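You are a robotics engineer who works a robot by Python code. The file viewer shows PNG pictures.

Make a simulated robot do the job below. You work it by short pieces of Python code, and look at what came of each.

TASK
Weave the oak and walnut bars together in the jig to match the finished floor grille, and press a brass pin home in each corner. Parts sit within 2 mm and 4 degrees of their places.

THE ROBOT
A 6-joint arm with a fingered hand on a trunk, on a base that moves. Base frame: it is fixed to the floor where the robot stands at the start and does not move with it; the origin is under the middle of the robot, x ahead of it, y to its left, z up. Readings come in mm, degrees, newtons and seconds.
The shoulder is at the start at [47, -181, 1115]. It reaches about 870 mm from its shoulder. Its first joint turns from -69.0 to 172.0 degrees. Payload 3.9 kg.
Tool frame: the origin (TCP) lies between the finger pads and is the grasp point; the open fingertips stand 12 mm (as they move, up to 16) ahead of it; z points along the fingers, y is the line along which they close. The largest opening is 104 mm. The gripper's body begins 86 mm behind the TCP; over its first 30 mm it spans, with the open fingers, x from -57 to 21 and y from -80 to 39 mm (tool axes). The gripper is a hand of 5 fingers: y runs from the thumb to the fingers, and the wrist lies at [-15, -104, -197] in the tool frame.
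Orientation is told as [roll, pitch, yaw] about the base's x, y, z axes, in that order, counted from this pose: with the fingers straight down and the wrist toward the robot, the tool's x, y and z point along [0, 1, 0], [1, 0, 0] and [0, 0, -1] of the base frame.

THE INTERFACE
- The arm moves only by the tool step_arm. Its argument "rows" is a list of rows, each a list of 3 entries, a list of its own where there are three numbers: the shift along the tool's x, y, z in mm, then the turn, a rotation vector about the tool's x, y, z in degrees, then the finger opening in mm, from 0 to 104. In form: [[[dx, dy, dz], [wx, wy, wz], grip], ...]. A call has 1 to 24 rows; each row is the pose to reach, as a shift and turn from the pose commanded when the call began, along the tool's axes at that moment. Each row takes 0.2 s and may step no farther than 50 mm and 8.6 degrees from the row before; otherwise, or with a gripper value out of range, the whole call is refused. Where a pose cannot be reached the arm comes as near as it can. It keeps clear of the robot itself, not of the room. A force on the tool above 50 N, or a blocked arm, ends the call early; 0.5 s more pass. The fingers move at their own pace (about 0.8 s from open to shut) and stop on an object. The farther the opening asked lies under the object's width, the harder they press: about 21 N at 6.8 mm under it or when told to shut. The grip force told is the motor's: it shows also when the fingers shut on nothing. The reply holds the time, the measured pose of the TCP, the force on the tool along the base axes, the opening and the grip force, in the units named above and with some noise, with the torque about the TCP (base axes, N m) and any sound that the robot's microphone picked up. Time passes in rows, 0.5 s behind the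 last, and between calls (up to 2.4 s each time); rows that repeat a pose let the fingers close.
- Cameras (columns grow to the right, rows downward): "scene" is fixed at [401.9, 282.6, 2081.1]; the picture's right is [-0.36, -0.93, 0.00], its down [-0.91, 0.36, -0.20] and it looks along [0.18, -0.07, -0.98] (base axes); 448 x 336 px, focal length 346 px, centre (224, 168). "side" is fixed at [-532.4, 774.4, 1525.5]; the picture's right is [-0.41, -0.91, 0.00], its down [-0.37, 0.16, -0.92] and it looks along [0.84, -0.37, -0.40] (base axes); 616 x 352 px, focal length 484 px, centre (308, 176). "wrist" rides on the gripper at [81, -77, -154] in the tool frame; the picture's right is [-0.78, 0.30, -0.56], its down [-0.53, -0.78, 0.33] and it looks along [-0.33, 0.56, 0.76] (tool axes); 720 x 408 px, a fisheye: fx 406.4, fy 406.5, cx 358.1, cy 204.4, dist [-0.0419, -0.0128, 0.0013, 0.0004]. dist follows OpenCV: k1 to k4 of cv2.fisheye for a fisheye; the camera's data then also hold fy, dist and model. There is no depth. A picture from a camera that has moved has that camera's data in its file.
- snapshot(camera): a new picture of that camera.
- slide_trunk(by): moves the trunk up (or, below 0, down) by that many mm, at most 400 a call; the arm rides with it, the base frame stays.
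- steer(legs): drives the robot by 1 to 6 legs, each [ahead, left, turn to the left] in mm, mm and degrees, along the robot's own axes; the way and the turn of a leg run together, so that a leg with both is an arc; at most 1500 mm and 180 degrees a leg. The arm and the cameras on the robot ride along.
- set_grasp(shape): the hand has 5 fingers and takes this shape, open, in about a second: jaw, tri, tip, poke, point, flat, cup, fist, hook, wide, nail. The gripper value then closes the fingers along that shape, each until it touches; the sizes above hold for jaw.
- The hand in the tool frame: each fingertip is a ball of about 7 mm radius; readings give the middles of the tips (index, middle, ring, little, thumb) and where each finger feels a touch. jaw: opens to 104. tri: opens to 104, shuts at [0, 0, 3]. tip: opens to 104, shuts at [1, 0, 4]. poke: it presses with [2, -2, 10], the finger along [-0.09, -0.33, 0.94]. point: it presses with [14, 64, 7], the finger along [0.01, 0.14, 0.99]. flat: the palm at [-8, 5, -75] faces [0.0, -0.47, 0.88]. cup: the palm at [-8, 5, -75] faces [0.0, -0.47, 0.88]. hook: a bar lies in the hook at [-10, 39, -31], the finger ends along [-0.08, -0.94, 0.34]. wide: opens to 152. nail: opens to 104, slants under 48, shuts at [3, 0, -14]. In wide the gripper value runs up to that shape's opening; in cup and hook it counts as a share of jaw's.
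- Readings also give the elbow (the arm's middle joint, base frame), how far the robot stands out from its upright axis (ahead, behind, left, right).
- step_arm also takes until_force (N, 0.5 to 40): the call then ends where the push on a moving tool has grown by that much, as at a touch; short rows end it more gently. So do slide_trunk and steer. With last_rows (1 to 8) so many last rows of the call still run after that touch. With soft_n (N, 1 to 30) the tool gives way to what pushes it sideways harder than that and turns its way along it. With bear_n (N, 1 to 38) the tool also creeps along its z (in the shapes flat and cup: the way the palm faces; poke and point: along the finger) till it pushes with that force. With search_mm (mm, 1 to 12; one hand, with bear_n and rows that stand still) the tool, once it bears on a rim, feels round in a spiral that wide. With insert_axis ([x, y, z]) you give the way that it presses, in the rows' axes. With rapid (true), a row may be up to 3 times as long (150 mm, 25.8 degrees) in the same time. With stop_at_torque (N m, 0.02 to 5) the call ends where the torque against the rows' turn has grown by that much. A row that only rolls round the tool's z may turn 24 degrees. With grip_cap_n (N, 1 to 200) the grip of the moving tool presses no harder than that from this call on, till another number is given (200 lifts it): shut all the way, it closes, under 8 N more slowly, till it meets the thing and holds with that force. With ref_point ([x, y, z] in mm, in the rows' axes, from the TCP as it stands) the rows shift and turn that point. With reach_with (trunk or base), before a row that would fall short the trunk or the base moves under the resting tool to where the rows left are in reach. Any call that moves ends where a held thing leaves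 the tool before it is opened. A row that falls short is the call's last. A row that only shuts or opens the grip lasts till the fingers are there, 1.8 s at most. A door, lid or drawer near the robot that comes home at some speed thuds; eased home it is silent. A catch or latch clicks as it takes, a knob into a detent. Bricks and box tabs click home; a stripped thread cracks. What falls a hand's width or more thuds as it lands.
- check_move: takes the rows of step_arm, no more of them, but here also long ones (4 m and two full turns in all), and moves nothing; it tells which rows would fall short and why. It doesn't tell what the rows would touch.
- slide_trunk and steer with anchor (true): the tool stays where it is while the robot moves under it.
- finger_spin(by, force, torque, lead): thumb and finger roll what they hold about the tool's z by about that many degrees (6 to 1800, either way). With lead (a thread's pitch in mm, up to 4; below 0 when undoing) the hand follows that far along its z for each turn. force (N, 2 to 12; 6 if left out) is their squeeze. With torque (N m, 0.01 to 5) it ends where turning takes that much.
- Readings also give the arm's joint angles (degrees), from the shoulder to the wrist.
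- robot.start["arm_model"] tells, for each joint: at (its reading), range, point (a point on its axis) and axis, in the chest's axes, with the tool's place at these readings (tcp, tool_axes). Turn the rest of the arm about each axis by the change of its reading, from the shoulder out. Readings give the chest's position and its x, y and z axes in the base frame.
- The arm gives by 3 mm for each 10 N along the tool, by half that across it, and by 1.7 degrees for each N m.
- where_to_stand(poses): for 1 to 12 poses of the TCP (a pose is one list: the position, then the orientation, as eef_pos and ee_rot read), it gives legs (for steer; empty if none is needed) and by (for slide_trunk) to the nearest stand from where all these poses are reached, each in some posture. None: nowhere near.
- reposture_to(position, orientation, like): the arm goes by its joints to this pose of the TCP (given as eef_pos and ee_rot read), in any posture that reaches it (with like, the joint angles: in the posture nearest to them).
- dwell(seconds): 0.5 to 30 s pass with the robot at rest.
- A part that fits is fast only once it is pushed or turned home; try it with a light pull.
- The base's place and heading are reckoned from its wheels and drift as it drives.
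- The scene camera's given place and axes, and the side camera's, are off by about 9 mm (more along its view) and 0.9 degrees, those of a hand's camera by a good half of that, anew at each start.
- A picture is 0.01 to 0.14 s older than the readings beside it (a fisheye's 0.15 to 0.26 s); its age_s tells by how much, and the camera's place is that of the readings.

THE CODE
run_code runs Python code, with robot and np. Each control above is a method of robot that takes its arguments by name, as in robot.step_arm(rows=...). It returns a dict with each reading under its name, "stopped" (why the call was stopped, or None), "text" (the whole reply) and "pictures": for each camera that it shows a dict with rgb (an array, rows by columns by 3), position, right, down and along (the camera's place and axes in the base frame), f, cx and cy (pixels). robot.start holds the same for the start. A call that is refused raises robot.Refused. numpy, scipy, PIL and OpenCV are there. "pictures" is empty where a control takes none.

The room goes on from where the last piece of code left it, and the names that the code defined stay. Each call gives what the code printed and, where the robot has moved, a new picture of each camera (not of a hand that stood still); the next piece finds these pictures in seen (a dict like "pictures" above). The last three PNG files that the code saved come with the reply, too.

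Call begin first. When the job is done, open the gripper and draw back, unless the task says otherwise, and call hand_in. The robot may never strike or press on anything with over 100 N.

Request:
begin()

```text
The code runs in /workdir/runs/start0.
time_s: 0.0
eef_pos: [555.2, -425.6, 938.1]
ee_rot: [0.1, 0.0, 0.0]
force: [0.0, 0.2, 0.1]
moment: [-0.01, 0.0, 0.01]
grip_width: 103.7
finger_force: 0.0
shape: jaw
fingertips: [[4.8, 57.6, 3.0], [-10.9, 59.3, 3.6], [-27.9, 58.9, 0.0], [-43.7, 57.4, -19.6], [0.0, -58.1, 2.5]]
joint angles: [43.4, 42.4, 0.0, 103.7, 42.9, -98.4, 9.2]
elbow: [212.8, -406.6, 933.7]
trunk travel left (down, up): [-225.0, 232.0]
robot x, y, heading: [0.1, -1.5, 0.1]
stands out: [631.0, 284.0, 284.0, 488.0]
chest position: [9.3, -4.5, 1120.2]
chest axes: [[0.9897, 0.0005, -0.1432], [0.0, 1.0, 0.0035], [0.1432, -0.0035, 0.9897]]
at 0 s; pictures: scene, wrist, side
```

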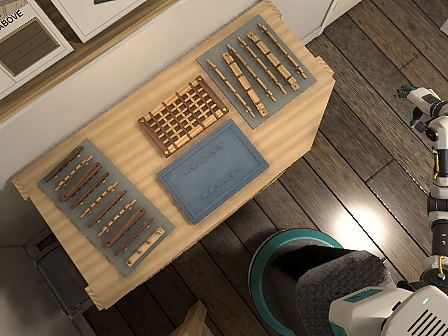

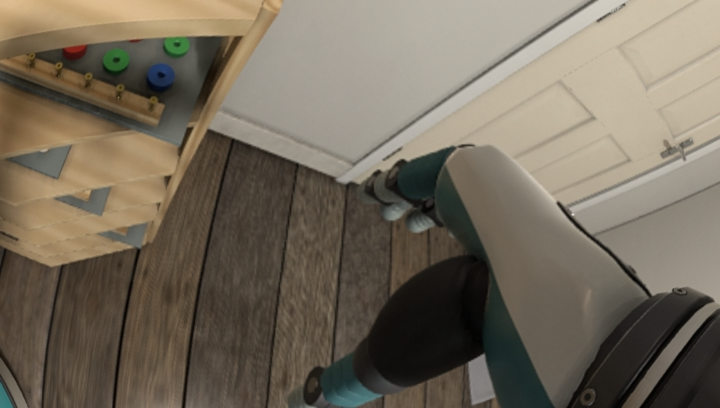

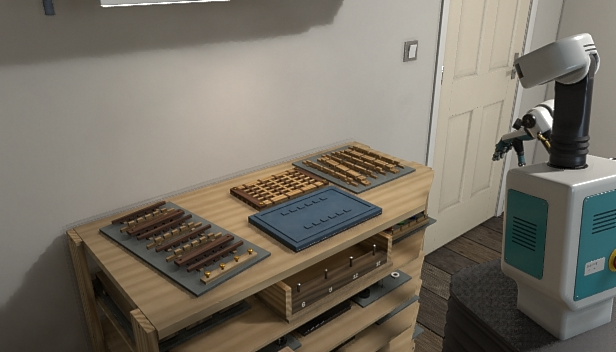

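```python
import json, time
from PIL import Image
print(robot.start.keys())
for k,v in robot.start.items():
    if k not in('pictures','text'): print(k, v)
for c,p in robot.start['pictures'].items():
    print(c,{k:(v if k!='rgb' else v.shape) for k,v in p.items()})
def up(im,box=None,s=3,name='a.png'):
    I=Image.fromarray(im)
    if box: I=I.crop(box)
    I=I.resize((int(I.width*s),int(I.height*s)),Image.LANCZOS); I.save(name)
P=robot.start['pictures']
up(P['scene']['rgb'],(0,0,350,320),4,'a.png')
up(P['side']['rgb'],(60,120,450,330),4,'b.png')
print([m for m in dir(robot) if not m.startswith('_')])
```

```text
dict_keys(['stopped', 'text', 'time_s', 'eef_pos', 'ee_rot', 'force', 'moment', 'grip_width', 'finger_force', 'shape', 'fingertips', 'joint angles', 'elbow', 'trunk travel left (down, up)', 'robot x, y, heading', 'stands out', 'chest position', 'chest axes', 'pictures', 'arm_model'])
stopped None
time_s 0.0
eef_pos [555.2, -425.6, 938.1]
ee_rot [0.1, 0.0, 0.0]
force [0.0, 0.2, 0.1]
moment [-0.01, 0.0, 0.01]
grip_width 103.7
finger_force 0.0
shape jaw
fingertips [[4.8, 57.6, 3.0], [-10.9, 59.3, 3.6], [-27.9, 58.9, 0.0], [-43.7, 57.4, -19.6], [0.0, -58.1, 2.5]]
joint angles [43.4, 42.4, 0.0, 103.7, 42.9, -98.4, 9.2]
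elbow [212.8, -406.6, 933.7]
trunk travel left (down, up) [-225.0, 232.0]
robot x, y, heading [0.1, -1.5, 0.1]
stands out [631.0, 284.0, 284.0, 488.0]
chest position [9.3, -4.5, 1120.2]
chest axes [[0.9897, 0.0005, -0.1432], [0.0, 1.0, 0.0035], [0.1432, -0.0035, 0.9897]]
arm_model {'at': [43.45, 42.45, 0.0, 103.7, 42.86, -98.37, 9.2], 'range': [[-66.0, 170.0], [-23.0, 147.0], [0.0, 0.0], [2.0, 144.0], [-164.0, 164.0], [-115.0, 115.0], [-172.0, 172.0]], 'point': [[37.6, -107.7, 1.2], [37.6, -177.4, 1.5], [88.0, -244.6, -51.4], [227.4, -401.4, -154.1], [303.9, -405.3, -87.6], [431.0, -432.7, 83.8], [470.1, -433.0, 45.1]], 'axis': [[-0.0005, -1.0, 0.0035], [-0.7247, -0.002, -0.6891], [0.0, 0.0, 0.0], [-0.4654, -0.736, 0.4916], [0.5837, 0.1624, 0.7956], [0.1114, -0.9866, 0.1196], [0.7108, -0.005, -0.7034]], 'slides': [False, False, False, False, False, False, False], 'tcp': [562.9, -418.9, -96.4], 'tool_axes': [[0.0011, 1.0, -0.006], [0.9895, -0.0002, 0.1443], [0.1443, -0.0061, -0.9895]]}
scene {'position': array([ 401.9,  282.6, 2081.1]), 'right': array([-0.365, -0.931,  0.   ]), 'down': array([-0.9127,  0.3578, -0.1973]), 'along': array([ 0.1837, -0.072 , -0.9803]), 'f': 346.3, 'cx': 224.0, 'cy': 168.0, 'age_s': 0.095, 'rgb': (336, 448, 3)}
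wrist {'position': array([ 478.9, -343.7, 1090.8]), 'right': array([ 0.2959, -0.7773,  0.5552]), 'down': array([-0.7783, -0.5332, -0.3316]), 'along': array([ 0.5538, -0.3339, -0.7627]), 'f': 406.4, 'cx': 358.1, 'cy': 204.4, 'fy': 406.5, 'dist': array([-0.0419, -0.0128,  0.0013,  0.0004]), 'model': 'fisheye', 'age_s': 0.211, 'rgb': (408, 720, 3)}
side {'position': array([-532.4,  774.4, 1525.5]), 'right': array([-0.4081, -0.913 ,  0.    ]), 'down': array([-0.3671,  0.1641, -0.9156]), 'along': array([ 0.8359, -0.3736, -0.4021]), 'f': 483.6, 'cx': 308.0, 'cy': 176.0, 'age_s': 0.071, 'rgb': (352, 616, 3)}
['Refused', 'start']
at 0 s; pictures: a.png, b.png
```

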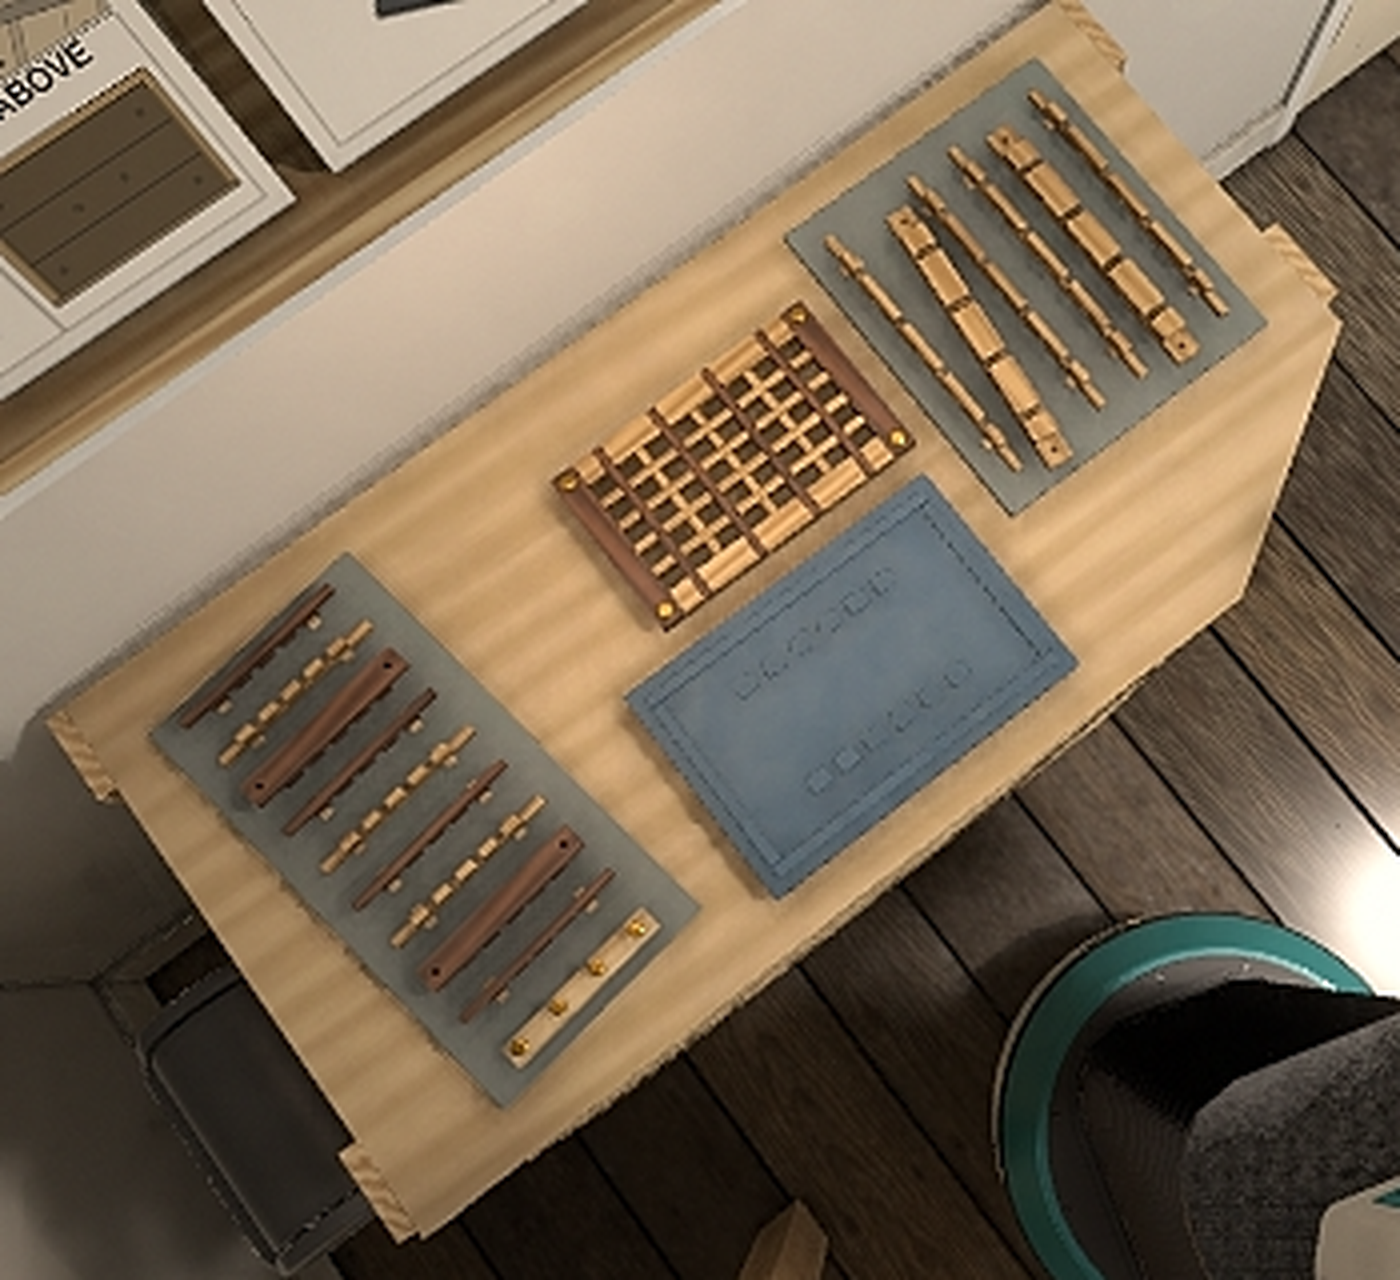

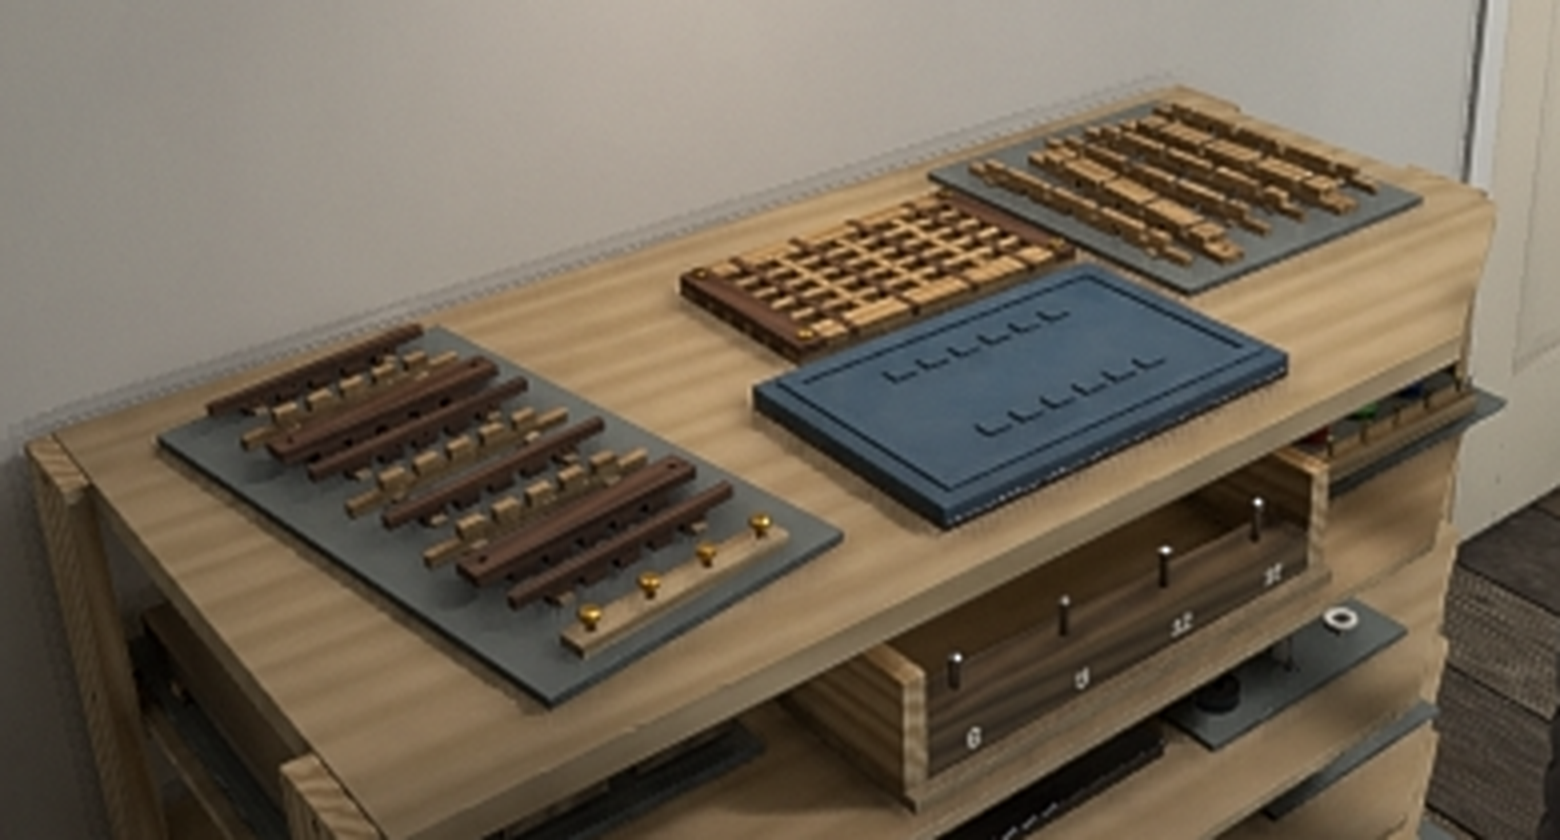

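```python
src = r'''
import numpy as np, cv2, pickle, os, time
from PIL import Image, ImageDraw
from scipy.spatial.transform import Rotation as Rot
np.set_printoptions(precision=2, suppress=True, linewidth=150)
R0=np.array([[0,1,0],[1,0,0],[0,0,-1.]]).T
def rpy2R(rpy): return Rot.from_euler('xyz',rpy,degrees=True).as_matrix()@R0
def R2rpy(R): return Rot.from_matrix(R@R0.T).as_euler('xyz',degrees=True)
def camR(c): return np.array([c['right'],c['down'],c['along']]).T
def ray(c,uv):
    uv=np.atleast_2d(np.array(uv,float))
    x=(uv[:,0]-c['cx'])/c['f']; y=(uv[:,1]-c['cy'])/c.get('fy',c['f'])
    if c.get('model')=='fisheye':
        k=c['dist']; td=np.hypot(x,y); t=td.copy()
        for i in range(12):
            t2=t*t
            f=t*(1+k[0]*t2+k[1]*t2**2+k[2]*t2**3+k[3]*t2**4)-td
            df=1+3*k[0]*t2+5*k[1]*t2**2+7*k[2]*t2**3+9*k[3]*t2**4
            t=t-f/df
        s=np.sin(t)/np.maximum(td,1e-9)
        d=np.stack([x*s,y*s,np.cos(t)],1)
    else:
        d=np.stack([x,y,np.ones_like(x)],1); d/=np.linalg.norm(d,axis=1)[:,None]
    return d@camR(c).T
def proj(c,P):
    P=np.array(P,float); sh=P.shape[:-1]; P=P.reshape(-1,3)
    q=(P-c['position'])@camR(c)
    if c.get('model')=='fisheye':
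        k=c['dist']; r=np.hypot(q[:,0],q[:,1]); t=np.arctan2(r,q[:,2]); t2=t*t
        td=t*(1+k[0]*t2+k[1]*t2**2+k[2]*t2**3+k[3]*t2**4)
        s=td/np.maximum(r,1e-9); x=q[:,0]*s; y=q[:,1]*s
    else:
        x=q[:,0]/q[:,2]; y=q[:,1]/q[:,2]
    return np.stack([x*c['f']+c['cx'],y*c.get('fy',c['f'])+c['cy']],1).reshape(sh+(2,))
def onz(c,uv,z):
    d=ray(c,uv); t=(z-c['position'][2])/d[:,2]
    return (c['position']+d*t[:,None]).squeeze()
def tri(obs):
    A=np.zeros((3,3)); b=np.zeros(3)
    for c,uv in obs:
        d=ray(c,uv)[0]; M=np.eye(3)-np.outer(d,d); A+=M; b+=M@c['position']
    p=np.linalg.solve(A,b)
    return p,[float(np.linalg.norm(proj(c,p)-uv)) for c,uv in obs]
def up(im,box=None,s=3,name='a.png'):
    I=Image.fromarray(im)
    if box: I=I.crop(box)
    I=I.resize((int(I.width*s),int(I.height*s)),Image.LANCZOS); I.save(name)
'''
open('h1.py','w').write(src); exec(src)
S=P['scene'];D=P['side']
def s_(u,v): return np.array([u/4-.5,v/4-.5])
def d_(u,v): return np.array([u/4+60-.5,v/4+120-.5])
pairs={'jig FL':((778,895),(945,510)),'jig BL':((626,695),(753,388)),'jig FR':((1078,662),(1288,355)),'jig BR':((924,477),(1090,263)),
'trayL a':((503,1107),(553,700)),'trayL b':((699,910),(843,535)),'trayL c':((150,737),(157,438)),
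'trayR a':((1012,515),(1190,290)),'trayR b':((1267,322),(1424,198)),'trayR c':((785,236),(929,175)),
'pin1':((519,1047),(590,614)),'pin4':((637,928),(761,521)),'mpin':((665,609),(805,334)),'mpin2':((568,483),(702,273)),
'table FR':((1340,320),(1495,200))}
for k,(a,b) in pairs.items():
    print(k,*tri([(S,s_(*a)),(D,d_(*b))]))
```

```text
jig FL [485.63 359.59 837.9 ] [1.187327406646581, 1.6133845441144312]
jig BL [705.29 424.43 835.73] [1.6122036210793445, 1.988225052438205]
jig FR [583.79  30.87 836.44] [0.7531291366814675, 0.9148694216545589]
jig BR [800.62  94.62 835.25] [1.3161784184231724, 1.485565389576621]
trayL a [402.41 641.72 831.34] [2.162744006714817, 3.229027269699649]
trayL b [498.92 428.65 829.17] [1.6800212057076611, 2.296021320875382]
trayL c [828.04 838.08 828.13] [3.0810412808075998, 3.7231151091022796]
trayR a [739.17  30.22 823.87] [1.0236527126363013, 1.1777424393370577]
trayR b [ 833.08 -276.68  818.45] [0.4577115703119081, 0.48639123710418164]
trayR c [1091.69  125.62  813.47] [1.7726136382341888, 1.8314038272116557]
pin1 [444.49 607.74 853.63] [1.9564698970287486, 2.8050441387258993]
pin4 [502.65 481.99 851.65] [1.5656184868166245, 2.135986444959008]
mpin [766.97 363.15 839.66] [1.838300254608379, 2.1774764673250866]
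mpin2 [915.03 405.52 837.98] [2.3817180299269047, 2.658301050267861]
table FR [ 811.52 -345.04  813.16] [0.0695377436243648, 0.08044709135297876]
at 0 s; pictures: none, as the robot has not moved
```

```python
src = r'''
from scipy.optimize import least_squares
AM=robot.start['arm_model']
def fk_chest(q):
    R=np.eye(3); t=np.zeros(3); pts=[]
    for i in range(7):
        a=np.array(AM['axis'][i]); p=np.array(AM['point'][i])
        pts.append(R@p+t)
        if i==2: continue
        Ri=Rot.from_rotvec(a/np.linalg.norm(a)*np.radians(q[i]-AM['at'][i])).as_matrix()
        t=t+R@(p-Ri@p); R=R@Ri
    return R@np.array(AM['tcp'])+t, R@np.array(AM['tool_axes']).T, np.array(pts)
IDX=[0,1,3,4,5,6]
LO=np.array([AM['range'][i][0] for i in IDX]); HI=np.array([AM['range'][i][1] for i in IDX])
def ik(p,R,cp,cR,q0=None):
    pc=cR.T@(np.array(p)-cp); Rc=cR.T@R
    def full(x):
        q=np.zeros(7); q[IDX]=x; return q
    def f(x):
        a,b,_=fk_chest(full(x)); return np.r_[a-pc,200*Rot.from_matrix(b@Rc.T).as_rotvec()]
    x0=np.clip(np.array(AM['at'] if q0 is None else q0)[IDX],LO+1,HI-1)
    s=least_squares(f,x0,bounds=(LO,HI),max_nfev=60)
    return full(s.x),np.linalg.norm(s.fun)
'''
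open('h2.py','w').write(src); exec(src)
st=robot.start
cp=np.array(st['chest position']); cR=np.array(st['chest axes']).T
a,b,pts=fk_chest(st['joint angles']); print(cR@a+cp, R2rpy(cR@b)); print(pts@cR.T+cp)
for dz in (0,100):
  for yaw in (0,90):
    print('dz',dz,'yaw',yaw)
    for x in (400,500,600,700,800):
        row=[]
        for y in (-500,-400,-300,-200,-100,0,100,200,300):
            q,e=ik([x,y,850],rpy2R([0,0,yaw]),cp+[0,0,dz],cR)
            m=min((q[IDX]-LO).min(),(HI-q[IDX]).min())
            row.append('%3d/%d'%(m,np.argmin(np.minimum(q[IDX]-LO,HI-q[IDX]))) if e<1 else '  -- ')
        print(x,' '.join(row))
r=robot.snapshot(camera='wrist'); print(r['text']); print(r.keys())
```

```text
[ 552.47 -422.27  942.02] [-0.08  0.02  0.04]
[[  46.68 -112.19 1115.63]
 [  46.73 -181.89 1115.68]
 [  89.01 -248.81 1055.79]
 [ 212.24 -405.03  933.42]
 [ 297.53 -409.12  988.18]
 [ 448.04 -437.09 1139.34]
 [ 481.13 -437.16 1095.39]]
dz 0 yaw 0
400   --    --    --    0/4   --    --    --    --    -- 
500  40/2  27/2  13/4   8/4   --    --    --    --    -- 
600  33/4  26/4  19/4  17/1   0/1   --    --    --    -- 
700   --   38/4  31/1  19/1   7/1   --    --    --    -- 
800   --    --    --    --    --    --    --    --    -- 
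dz 0 yaw 90
400   5/4  18/4  17/4   1/4   --    --    --    --    -- 
500   --    --    --    --    --    --    --    --    -- 
600   --    --    --    --    --    3/4   --    --    -- 
700   --    --    --    --    --    --    --    --    -- 
800   --    --    --    --    --    --    --    --    -- 
dz 100 yaw 0
400   --    --    9/2  10/2   --    --    --    --    -- 
500  48/2  35/2  28/2  15/1   --    --    --    --    -- 
600  46/4  40/4  34/1  18/1   2/1   --    --    --    -- 
700   --   40/1  31/1  19/1   8/1   --    --    --    -- 
800   --    --    --    --    --    --    --    --    -- 
dz 100 yaw 90
400   9/4  18/4  17/4   4/4   --    --    --    --    -- 
500   --    3/4   3/4   0/4   --    1/4   --    --    -- 
600   --    --    9/4   8/4  10/4   8/1   --    --    -- 
700   --    --    --    --    --    --    --    --    -- 
800   --    --    --    --    --    --    --    --    -- 
taken
dict_keys(['stopped', 'text', 'taken', 'pictures'])
at 0 s; pictures: none, as the robot has not moved
```

```python
r=robot.slide_trunk(by=100); print(r['text'])
r=robot.slide_trunk(by=100); print(r['text'])
```

```text
time_s: 1.8
eef_pos: [554.9, -426.2, 1036.6]
ee_rot: [0.1, -0.1, 0.0]
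force: [-0.6, 0.0, 0.0]
moment: [0.01, -0.01, -0.02]
grip_width: 103.9
finger_force: 0.2
shape: jaw
fingertips: [[4.8, 57.6, 3.0], [-10.9, 59.3, 3.6], [-27.9, 58.9, 0.0], [-43.7, 57.4, -19.6], [0.0, -58.1, 2.5]]
joint angles: [42.3, 36.9, 0.0, 97.1, 37.2, -98.0, 4.2]
elbow: [215.0, -379.4, 1034.6]
trunk travel left (down, up): [-325.0, 132.0]
robot x, y, heading: [0.1, -1.5, 0.1]
stands out: [631.0, 284.0, 284.0, 488.0]
chest position: [-15.4, -3.8, 1221.5]
chest axes: [[0.9988, 0.0002, -0.0489], [0.0, 1.0, 0.0036], [0.0489, -0.0036, 0.9988]]
time_s: 3.6
eef_pos: [557.0, -427.6, 1136.9]
ee_rot: [0.1, 0.0, 0.0]
force: [0.2, -0.5, 0.2]
moment: [-0.05, 0.04, 0.01]
grip_width: 103.9
finger_force: 0.0
shape: jaw
fingertips: [[4.8, 57.6, 3.0], [-10.9, 59.3, 3.6], [-27.9, 58.9, 0.0], [-43.7, 57.4, -19.6], [0.0, -58.1, 2.5]]
joint angles: [42.1, 34.6, 0.0, 93.7, 34.8, -97.8, 2.0]
elbow: [213.8, -368.7, 1140.2]
trunk travel left (down, up): [-425.0, 32.0]
robot x, y, heading: [0.1, -1.5, 0.1]
stands out: [632.0, 284.0, 284.0, 489.0]
chest position: [-28.5, -3.9, 1321.0]
chest axes: [[1.0, 0.0, -0.0051], [0.0, 1.0, 0.0035], [0.0051, -0.0035, 1.0]]
at 4 s; pictures: scene, wrist, side
```

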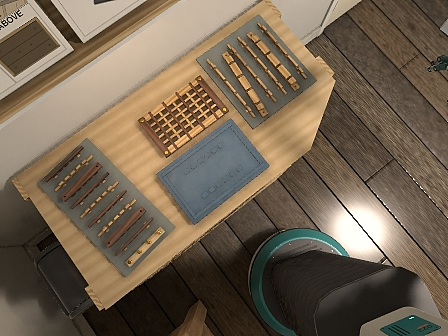

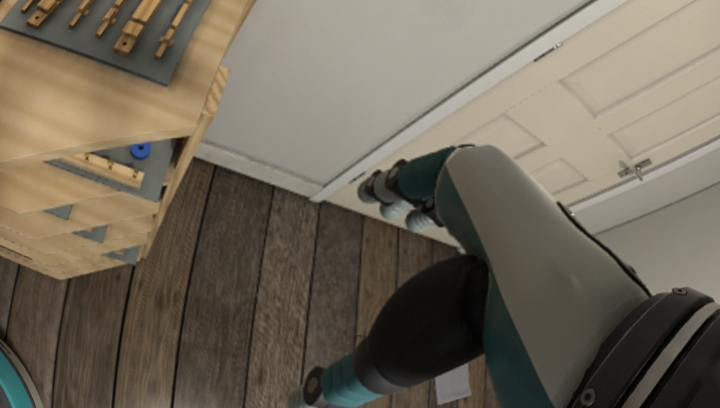

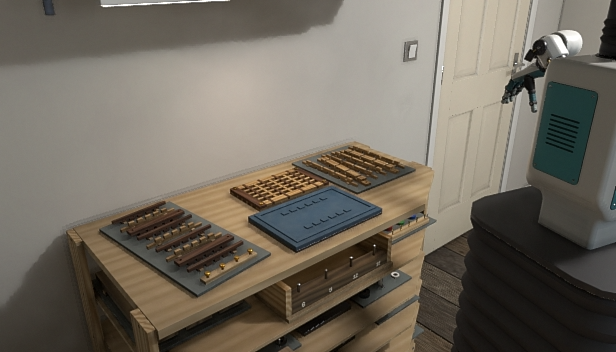

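```python
src = r'''
AX=np.array(AM['axis'],float); PT=np.array(AM['point'],float); AT=np.array(AM['at'],float)
for i in range(7):
    if i!=2: AX[i]/=np.linalg.norm(AX[i])
TA=np.array(AM['tool_axes']).T; U_,_,V_=np.linalg.svd(TA); TA=U_@V_; TCP0=np.array(AM['tcp'])
def rv2R(v): return cv2.Rodrigues(np.array(v,float))[0]
def R2rv(R): return Rot.from_matrix(R).as_rotvec()
def fk2(x):
    R=np.eye(3); t=np.zeros(3); ps=[]; ax=[]
    for k,i in enumerate(IDX):
        ps.append(R@PT[i]+t); ax.append(R@AX[i])
        Ri=rv2R(AX[i]*np.radians(x[k]-AT[i])); t=t+R@(PT[i]-Ri@PT[i]); R=R@Ri
    return R@TCP0+t,R@TA,np.array(ps),np.array(ax)
def ik2(p,R,cp,cR,x0=None):
    pc=cR.T@(np.array(p,float)-cp); Rc=cR.T@R
    x=np.array(AT[IDX] if x0 is None else x0,float)
    for it in range(40):
        a,b,ps,ax=fk2(x); e=np.r_[pc-a,200*cv2.Rodrigues(Rc@b.T)[0].ravel()]
        n=np.linalg.norm(e)
        if n<.05: break
        J=np.r_[np.cross(ax,a-ps).T,200*ax.T]
        d=np.degrees(np.linalg.solve(J.T@J+np.eye(6)*min(400,n*5),J.T@e)); m=np.abs(d).max()
        if m>20: d*=20/m
        x=x+d; x[2]=max(x[2],-5)
    return x,n
def margin(x): 
    m=np.minimum(x-LO,HI-x); return m.min(),int(m.argmin())
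def chest_at(z):
    zz=[1120.2,1221.5,1321.0,1360]; xs=[9.3,-15.4,-28.5,-30]; pt=[8.23,2.8,0.29,0]
    return np.array([np.interp(z,zz,xs),-2.5,z]), rv2R([0,np.radians(np.interp(z,zz,pt)),0])
'''
open('h3.py','w').write(src); exec(src)
ys=(-600,-500,-400,-300,-200,-100,0,100,200)
for cz in (1220,1320):
  cp,cR=chest_at(cz)
  for yaw in (-45,0,45,90):
    print('cz',cz,'yaw',yaw, ys)
    for x in (300,400,500,600,700):
        row=[]
        for y in ys:
            q,e=ik2([x,y,850],rpy2R([0,0,yaw]),cp,cR)
            m,j=margin(q)
            row.append('%3d/%d'%(m,j) if e<1 else '  -- ')
        print(x,' '.join(row))
```

```text
cz 1220 yaw -45 (-600, -500, -400, -300, -200, -100, 0, 100, 200)
300   --    --    --    5/2 -19/1 -94/1   --    --    -- 
400  43/0  31/2  23/2  21/4  -4/1 -27/1 -45/1 -52/1 -44/1
500  47/4  36/4  27/4  23/1   4/1 -10/1 -21/1 -27/1 -28/1
600  27/2  45/4  35/1  23/1  10/1  -1/1  -9/1 -14/1   -- 
700   --    --   10/2  23/1  13/1   5/1   --    --    -- 
cz 1220 yaw 0 (-600, -500, -400, -300, -200, -100, 0, 100, 200)
300   --    --    --    --   -1/2 -40/1   --    --    -- 
400   --    --   22/2  14/2  13/1 -17/1 -44/1   --    -- 
500  52/4  51/4  41/2  31/4  16/1  -3/1 -20/1 -30/1 -33/1
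600   --   48/4  42/4  33/1  18/1   4/1  -7/1 -15/1 -18/1
700   --    --   13/2  30/1  20/1   9/1   1/1   --    -- 
cz 1220 yaw 45 (-600, -500, -400, -300, -200, -100, 0, 100, 200)
300   --    --    --    --    0/2  -3/1 -43/1   --    -- 
400  32/4  55/2  34/2  22/2  16/2   6/1 -20/1 -40/1 -51/1
500   --   30/4  33/4  28/4  20/4  12/1  -6/1 -19/1 -27/1
600   --    --   31/4  28/4  27/4  15/1   3/1  -7/1 -13/1
700   --    --    --    --    --   18/1   --    --    -- 
cz 1220 yaw 90 (-600, -500, -400, -300, -200, -100, 0, 100, 200)
300   5/4  34/4   --   19/2  10/2 -12/4 -19/1 -43/1 -59/1
400   --    4/4  12/4  12/4   2/4  -7/4  -5/4 -21/1 -30/1
500   --    --    3/4   3/4   1/4   0/4   4/1  -7/1 -15/1
600   --    --    --    --   13/4  15/4  10/1   1/1   -- 
700   --    --    --    --    --    --    --    --    -- 
cz 1320 yaw -45 (-600, -500, -400, -300, -200, -100, 0, 100, 200)
300  26/0  30/0  26/2  23/1  -4/1 -26/1 -41/1 -47/1 -42/1
400  62/4  49/2  41/2  23/1   3/1 -13/1 -24/1 -29/1 -29/1
500  49/2  49/1  37/1  23/1   8/1  -3/1 -12/1 -17/1   -- 
600   --   25/2  33/1  23/1  12/1   3/1  -4/1   --    -- 
700   --    --    --    --    --    --    --    --    -- 
cz 1320 yaw 0 (-600, -500, -400, -300, -200, -100, 0, 100, 200)
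300  21/0  12/0  23/0  17/2  13/1 -17/1 -43/1 -66/1   -- 
400  65/0  51/2  38/2  31/2  16/1  -6/1 -23/1 -33/1 -34/1
500  30/2  59/1  49/1  35/1  18/1   2/1 -10/1 -18/1 -21/1
600   --    --   42/1  31/1  19/1   7/1  -1/1  -8/1   -- 
700   --    --    --    --    --    --    --    --    -- 
cz 1320 yaw 45 (-600, -500, -400, -300, -200, -100, 0, 100, 200)
300  45/4  38/0  30/0  22/2  16/2   5/1 -21/1 -42/1 -53/1
400   --   46/4  50/2  37/2  32/2  11/1  -8/1 -23/1 -31/1
500   --    --   40/4  38/4  30/1  14/1   0/1 -11/1 -17/1
600   --    --    --   38/1  28/1  17/1   6/1  -2/1   -- 
700   --    --    --    --    --    --    --    --    -- 
cz 1320 yaw 90 (-600, -500, -400, -300, -200, -100, 0, 100, 200)
300   --   21/4  31/4  28/4  15/4   4/4  -7/1 -24/1 -34/1
400   --    --   14/4  14/4  11/4   8/4   1/1 -11/1 -20/1
500   --    --    --   15/4  14/4  16/4   7/1  -2/1  -8/1
600   --    --    --    --    --    --    --    --    -- 
700   --    --    --    --    --    --    --    --    --
at 4 s; pictures: none, as the robot has not moved
```

```python
src = r'''
TH=np.radians(16.4)
E1=np.array([np.cos(TH),np.sin(TH),0]); E2=np.array([-np.sin(TH),np.cos(TH),0]); RT=np.array([E1,E2,[0,0,1]]).T
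def ortho(c,z,a0,a1,b0,b1,res,R=None,o=np.zeros(3)):
    # picture: up = +a (frame x), left = +b (frame y)
    R=RT if R is None else R
    A=np.arange(a1,a0,-res); B=np.arange(b1,b0,-res)
    aa,bb=np.meshgrid(A,B,indexing='ij'); Pw=np.stack([aa,bb,np.full_like(aa,z,dtype=float)],-1)@R.T+o
    uv=proj(c,Pw).astype(np.float32)
    return cv2.remap(c['rgb'],uv[...,0],uv[...,1],cv2.INTER_CUBIC)
def grid(im,a0,a1,b0,b1,res,step,lines=True):
    I=Image.fromarray(im); d=ImageDraw.Draw(I,'RGBA')
    for a in np.arange(np.ceil(a0/step)*step,a1,step):
        y=(a1-a)/res; d.line([(0,y),(I.width if lines else 12,y)],fill=(255,255,0,90 if lines else 255)); d.text((2,y),'%g'%a,fill=(0,255,255,255))
    for b in np.arange(np.ceil(b0/step)*step,b1,step):
        x=(b1-b)/res; d.line([(x,0),(x,I.height if lines else 12)],fill=(255,255,0,90 if lines else 255)); d.text((x+2,2),'%g'%b,fill=(0,255,255,255))
    return I
'''
open('h4.py','w').write(src); exec(src)
c=seen['scene']
grid(ortho(c,840,300,1200,-650,750,1.),300,1200,-650,750,1.,100).save('a.png')
grid(ortho(c,0,-400,1300,-1100,1300,2.),-400,1300,-1100,1300,2.,200).save('b.png')
up(robot.start['pictures']['side']['rgb'],(200,180,520,352),4,'c.png')
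```

```text
at 4 s; pictures: a.png, b.png, c.png
```

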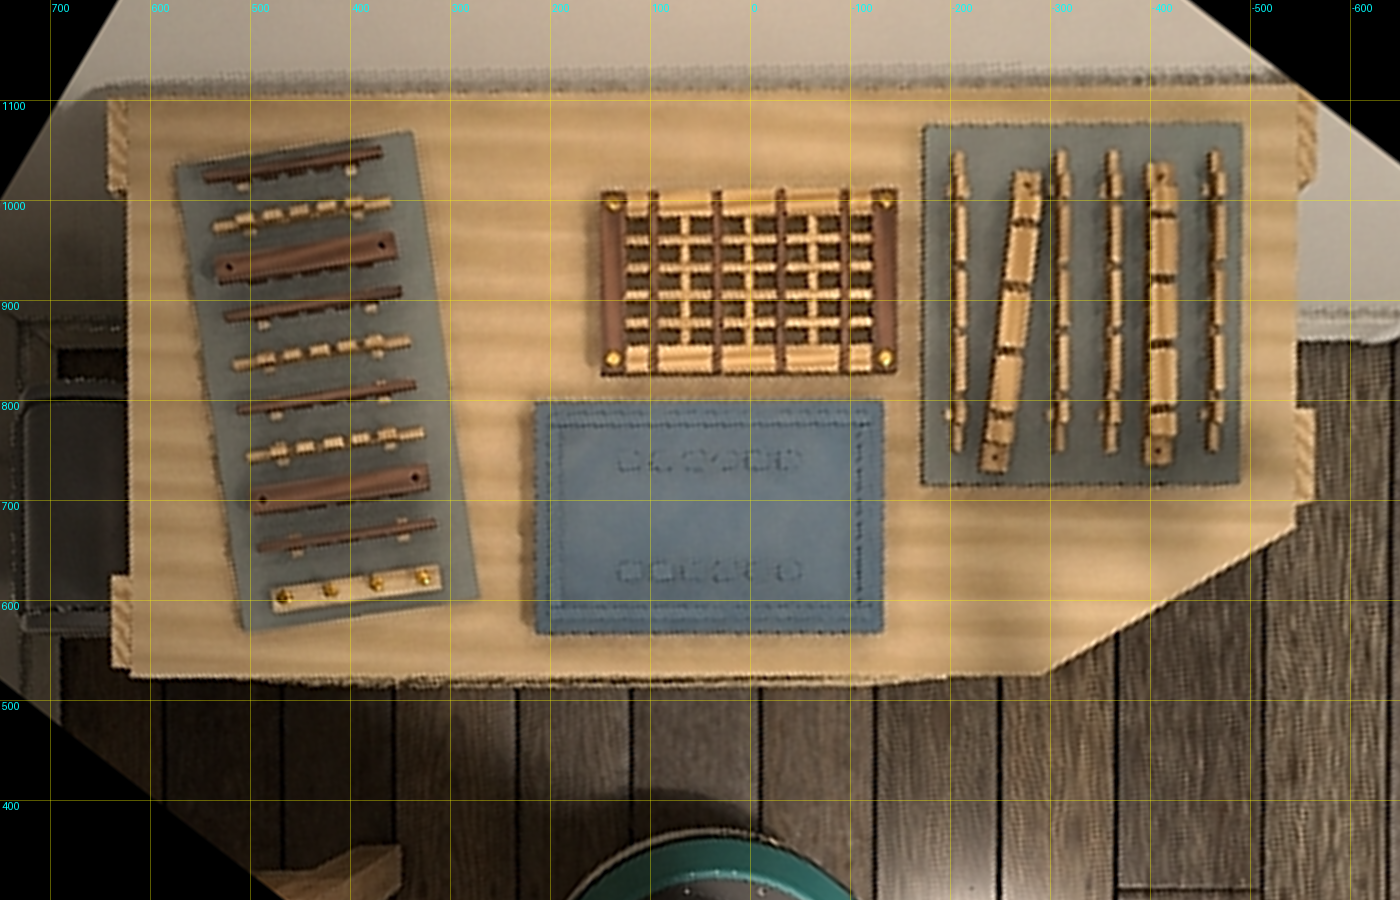

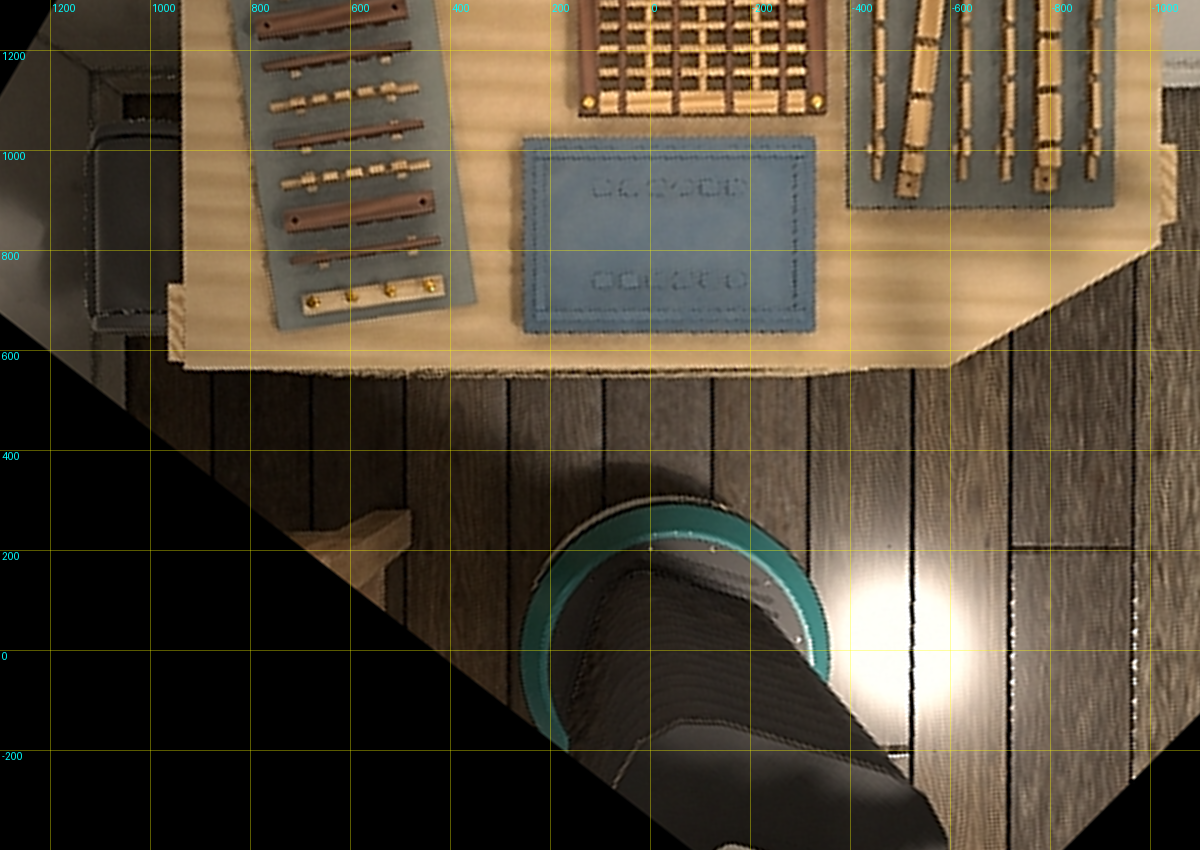

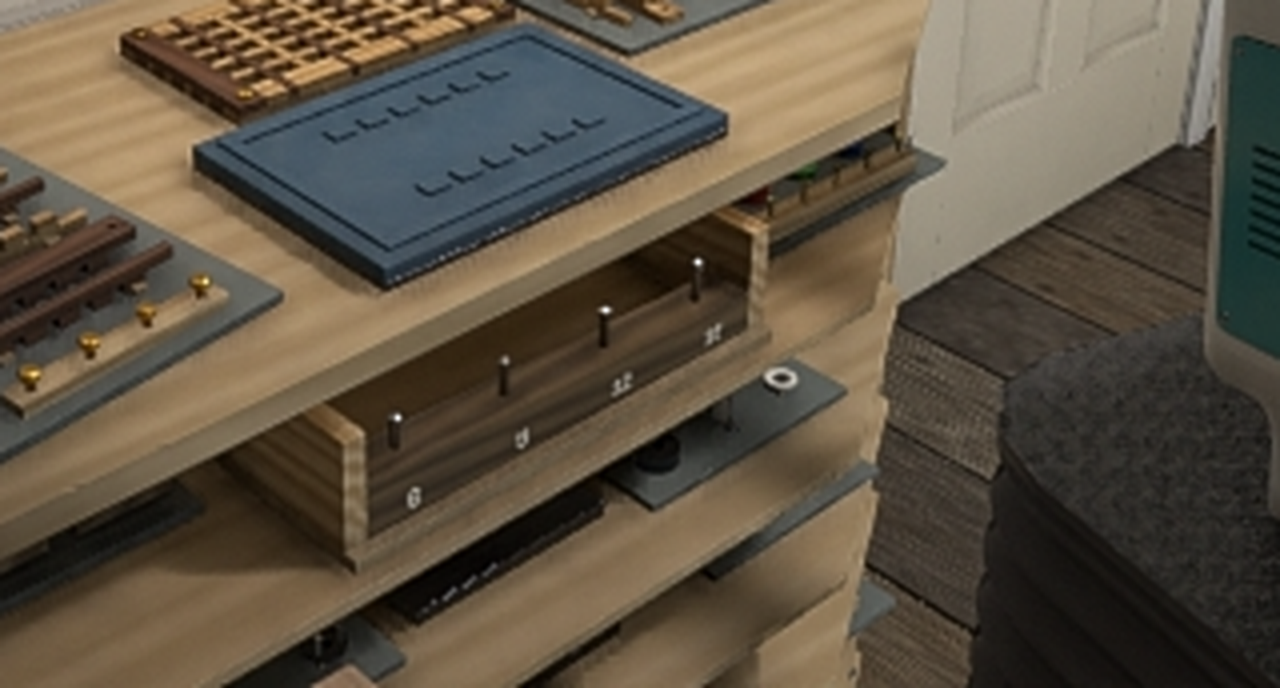

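```python
up(seen['scene']['rgb'],(120,260,280,336),7,'a.png')
up(seen['side']['rgb'],(200,300,380,352),7,'b.png')
for a in [(200,300),(207,310),(190,308)]:
    p,e=tri([(S,np.array(a)),(D,np.array([285,347]))]); print(p,RT.T@p,e)
for z in (0,300,450,600,800,900): print(z,[RT.T@onz(S,a,z) for a in [(200,300),(207,310),(205,335),(165,335)]])
```

```text
[234.67 464.51 748.67] [356.27 379.35 748.67] [5.7169223062730214, 9.387678159015692]
[202.47 462.34 775.82] [324.77 386.36 775.82] [9.619649517418257, 15.979944508147055]
[218.83 488.62 772.21] [347.88 406.95 772.21] [1.0562429120336545, 1.7212832035708576]
0 [array([274.38, 478.77,   0.  ]), array([207.24, 479.76,   0.  ]), array([109.31, 568.27,   0.  ]), array([246.32, 744.86,   0.  ])]
300 [array([301.9 , 432.48, 300.  ]), array([244.45, 433.32, 300.  ]), array([160.63, 509.07, 300.  ]), array([277.9 , 660.21, 300.  ])]
450 [array([315.67, 409.33, 450.  ]), array([263.05, 410.1 , 450.  ]), array([186.29, 479.48, 450.  ]), array([293.68, 617.89, 450.  ])]
600 [array([329.43, 386.18, 600.  ]), array([281.65, 386.89, 600.  ]), array([211.95, 449.88, 600.  ]), array([309.47, 575.56, 600.  ])]
800 [array([347.78, 355.32, 800.  ]), array([306.46, 355.93, 800.  ]), array([246.17, 410.42, 800.  ]), array([330.52, 519.12, 800.  ])]
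900 [array([356.96, 339.89, 900.  ]), array([318.86, 340.45, 900.  ]), array([263.28, 390.68, 900.  ]), array([341.04, 490.91, 900.  ])]
at 4 s; pictures: a.png, b.png
```

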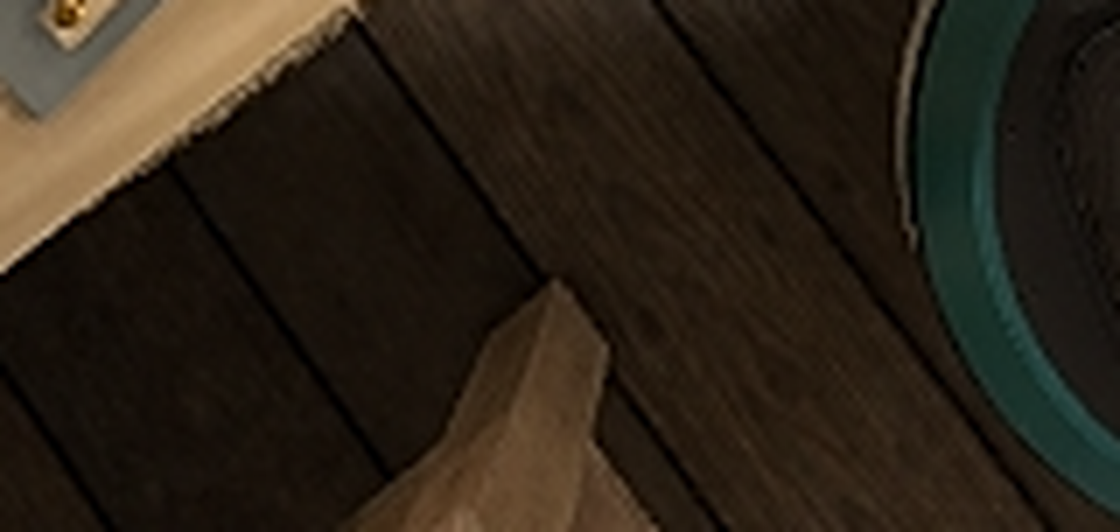

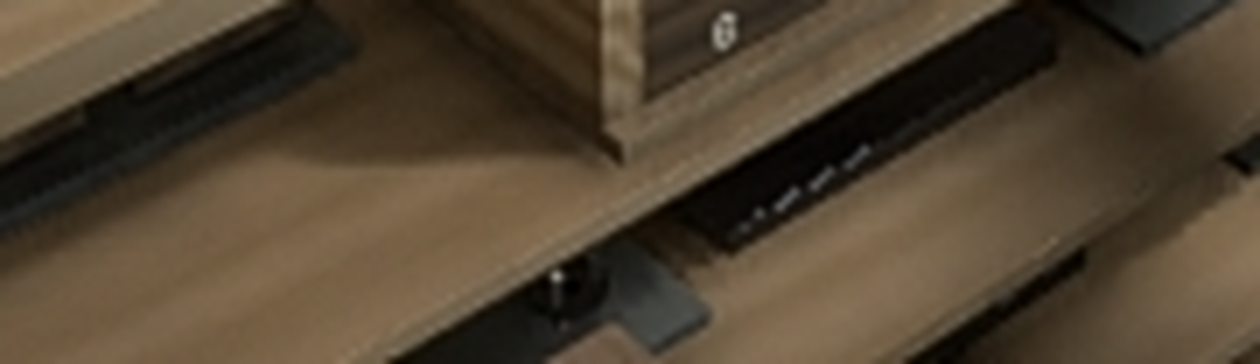

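```python
def T2B(a,b,z): return RT@np.array([a,b,z],float)
def wts(ps):
    try:
        r=robot.where_to_stand(poses=ps); print(r['text'])
    except Exception as e: print('ERR',e)
def pose(a,b,z,yaw,roll=0,pitch=0):
    R=RT@rv2R([0,0,np.radians(yaw)])@rpy2R([roll,pitch,0]); return [float(v) for v in np.r_[T2B(a,b,z),R2rpy(R)]]
for nm,ps in [('far',[pose(1035,457,845,8.5)]),('far lean',[pose(1035,457,845,8.5,25,0)]),('far lean2',[pose(1035,457,845,8.5,25,-15)]),('985',[pose(985,448,845,8.5)]),('850',[pose(850,428,845,8.5)]),('jig0',[pose(684,40,850,0)]),('jig90',[pose(684,40,850,90)]),('jig-90',[pose(684,40,850,-90)]),('long',[pose(900,-210,845,90)]),('long-',[pose(900,-210,845,-90)]),('long far',[pose(900,-465,845,90)])]:
    print(nm); wts(ps)
```

```text
far
legs: None
by: None
far lean
legs: [[150.0, 150.0, 0.0], [0.0, 0.0, 90.0]]
by: -400.0
far lean2
legs: [[150.0, 150.0, 0.0], [0.0, 0.0, 90.0]]
by: -400.0
985
legs: [[150.0, 150.0, 0.0], [0.0, 0.0, 90.0]]
by: -400.0
850
legs: [[75.0, 225.0, 0.0], [0.0, 0.0, 60.0]]
by: -300.0
jig0
legs: [[0.0, 0.0, 30.0]]
by: -300.0
jig90
legs: [[150.0, 75.0, 0.0], [0.0, 0.0, 15.0]]
by: -200.0
jig-90
legs: [[75.0, 225.0, 0.0], [0.0, 0.0, 30.0]]
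by: -100.0
long
legs: [[225.0, -75.0, 0.0], [0.0, 0.0, 60.0]]
by: -300.0
long-
legs: [[225.0, -75.0, 0.0], [0.0, 0.0, 60.0]]
by: -300.0
long far
legs: [[450.0, -450.0, 0.0], [0.0, 0.0, 30.0]]
by: -300.0
at 4 s; pictures: scene, wrist, side
```

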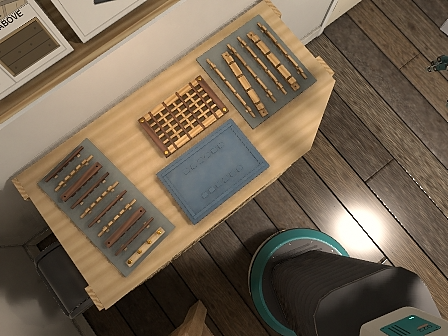

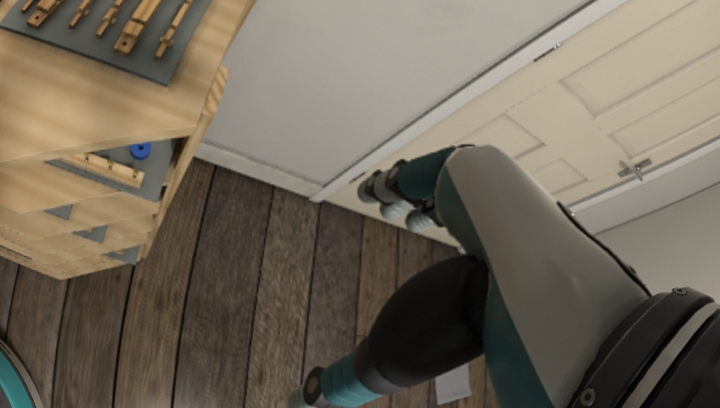

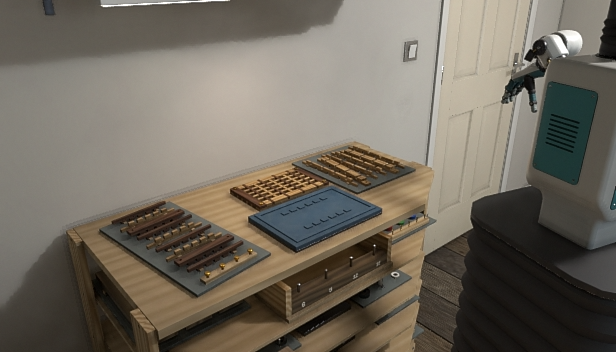

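```python
CH=[]
for by in (-250,-60,-50,-45):
    r=robot.slide_trunk(by=by,anchor=True)
    print(r['stopped'],r['eef_pos'],r['chest position'],r['chest axes'][0],r['trunk travel left (down, up)'],r['stands out'],r['joint angles'],r['elbow'])
    CH.append((r['chest position'],r['chest axes']))
```

```text
None [555.1, -426.2, 1138.3] [-11.9, -4.5, 1207.0] [0.9983, 0.0002, -0.0589] [-313.0, 145.0] [631.0, 284.0, 284.0, 489.0] [61.6, 33.8, 0.0, 92.4, 34.3, -113.2, 1.3] [278.7, -364.4, 1089.2]
None [555.4, -425.9, 1138.7] [-7.9, -2.6, 1186.9] [0.9972, 0.0002, -0.0745] [-291.0, 166.0] [631.0, 284.0, 284.0, 488.0] [65.6, 33.3, 0.0, 91.6, 33.7, -115.6, 0.9] [285.3, -363.6, 1080.3]
None [555.6, -426.9, 1138.4] [-6.9, -4.1, 1184.7] [0.997, 0.0003, -0.0772] [-288.0, 169.0] [632.0, 284.0, 284.0, 489.0] [66.2, 33.4, 0.0, 91.3, 33.7, -115.7, 0.7] [284.7, -364.0, 1078.7]
None [556.5, -426.9, 1137.3] [-7.0, -3.6, 1181.8] [0.9968, 0.0003, -0.08] [-285.0, 172.0] [633.0, 284.0, 284.0, 489.0] [66.5, 33.5, 0.0, 91.6, 33.7, -115.6, 0.8] [289.8, -362.0, 1077.6]
at 9 s; pictures: scene, wrist, side
```

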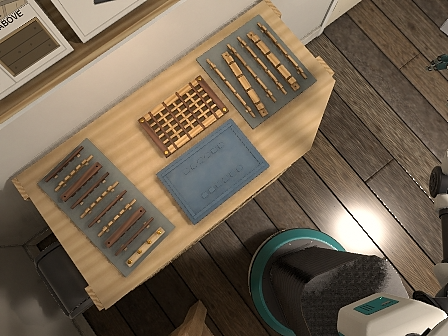

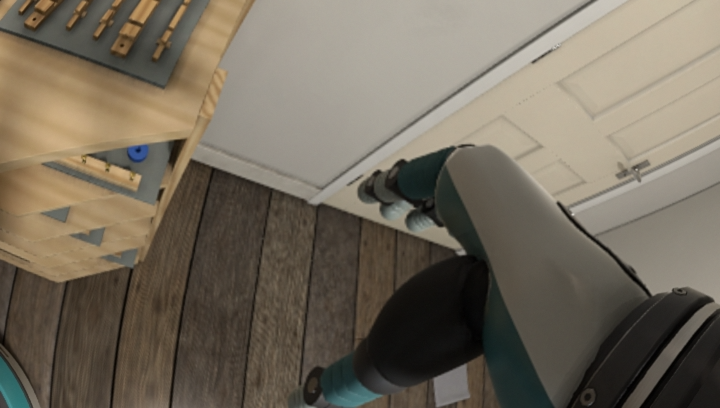

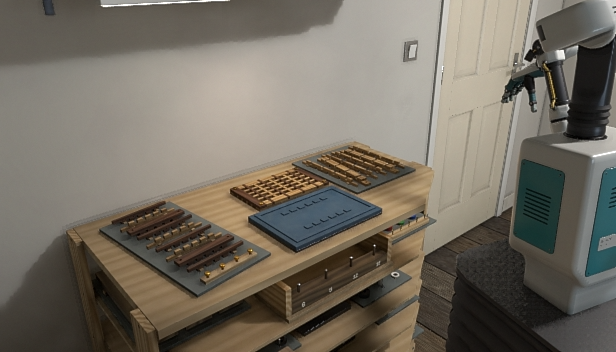

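```python
for by in (-110,-60,-60,-50):
    r=robot.slide_trunk(by=by)
    print(r['stopped'],r['eef_pos'],r['ee_rot'],r['chest position'],r['chest axes'][0],r['trunk travel left (down, up)'],r['stands out'],r['joint angles'],r['elbow'])
    CH.append((r['chest position'],r['chest axes']))
low={c:robot.snapshot(camera=c)['pictures'][c] for c in ('scene','side')}
up(low['scene']['rgb'],None,2,'a.png'); up(low['side']['rgb'],None,2,'b.png')
r=robot.slide_trunk(by=300);print(r['stopped'],r['eef_pos'],r['ee_rot'],r['chest position'],r['joint angles'])
```

```text
None [577.2, -427.4, 965.7] [0.2, 5.1, -0.1] [27.8, -2.8, 1067.9] [0.9782, 0.0006, -0.2079] [-175.0, 282.0] [656.0, 284.0, 284.0, 491.0] [67.0, 35.0, 0.0, 93.3, 35.8, -115.8, 2.1] [302.4, -371.7, 930.5]
None [586.7, -428.2, 859.5] [0.5, 8.7, 0.2] [53.2, -4.0, 999.8] [0.9535, 0.001, -0.3014] [-115.0, 342.0] [668.0, 284.0, 284.0, 491.0] [67.1, 36.8, 0.0, 95.5, 38.6, -115.6, 3.9] [310.6, -379.9, 839.3]
None [595.0, -427.7, 746.1] [0.5, 13.3, 0.1] [80.7, -4.1, 928.1] [0.9132, 0.0013, -0.4076] [-55.0, 402.0] [678.0, 284.0, 284.0, 492.0] [67.6, 38.5, 0.0, 97.5, 40.8, -115.6, 5.4] [315.4, -386.2, 746.2]
None [596.5, -429.5, 654.6] [0.7, 16.5, 0.1] [106.8, -2.9, 867.0] [0.8627, 0.0016, -0.5057] [-5.0, 452.0] [682.0, 284.0, 284.0, 493.0] [68.5, 41.6, 0.0, 100.6, 45.1, -115.3, 8.3] [316.9, -401.4, 671.4]
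None [598.3, -429.7, 950.9] [0.7, 16.9, 0.3] [-11.3, -3.1, 1200.9] [59.4, 23.8, 0.0, 61.8, 19.9, -99.6, -11.0]
at 19 s; pictures: scene, wrist, side, a.png, b.png
```

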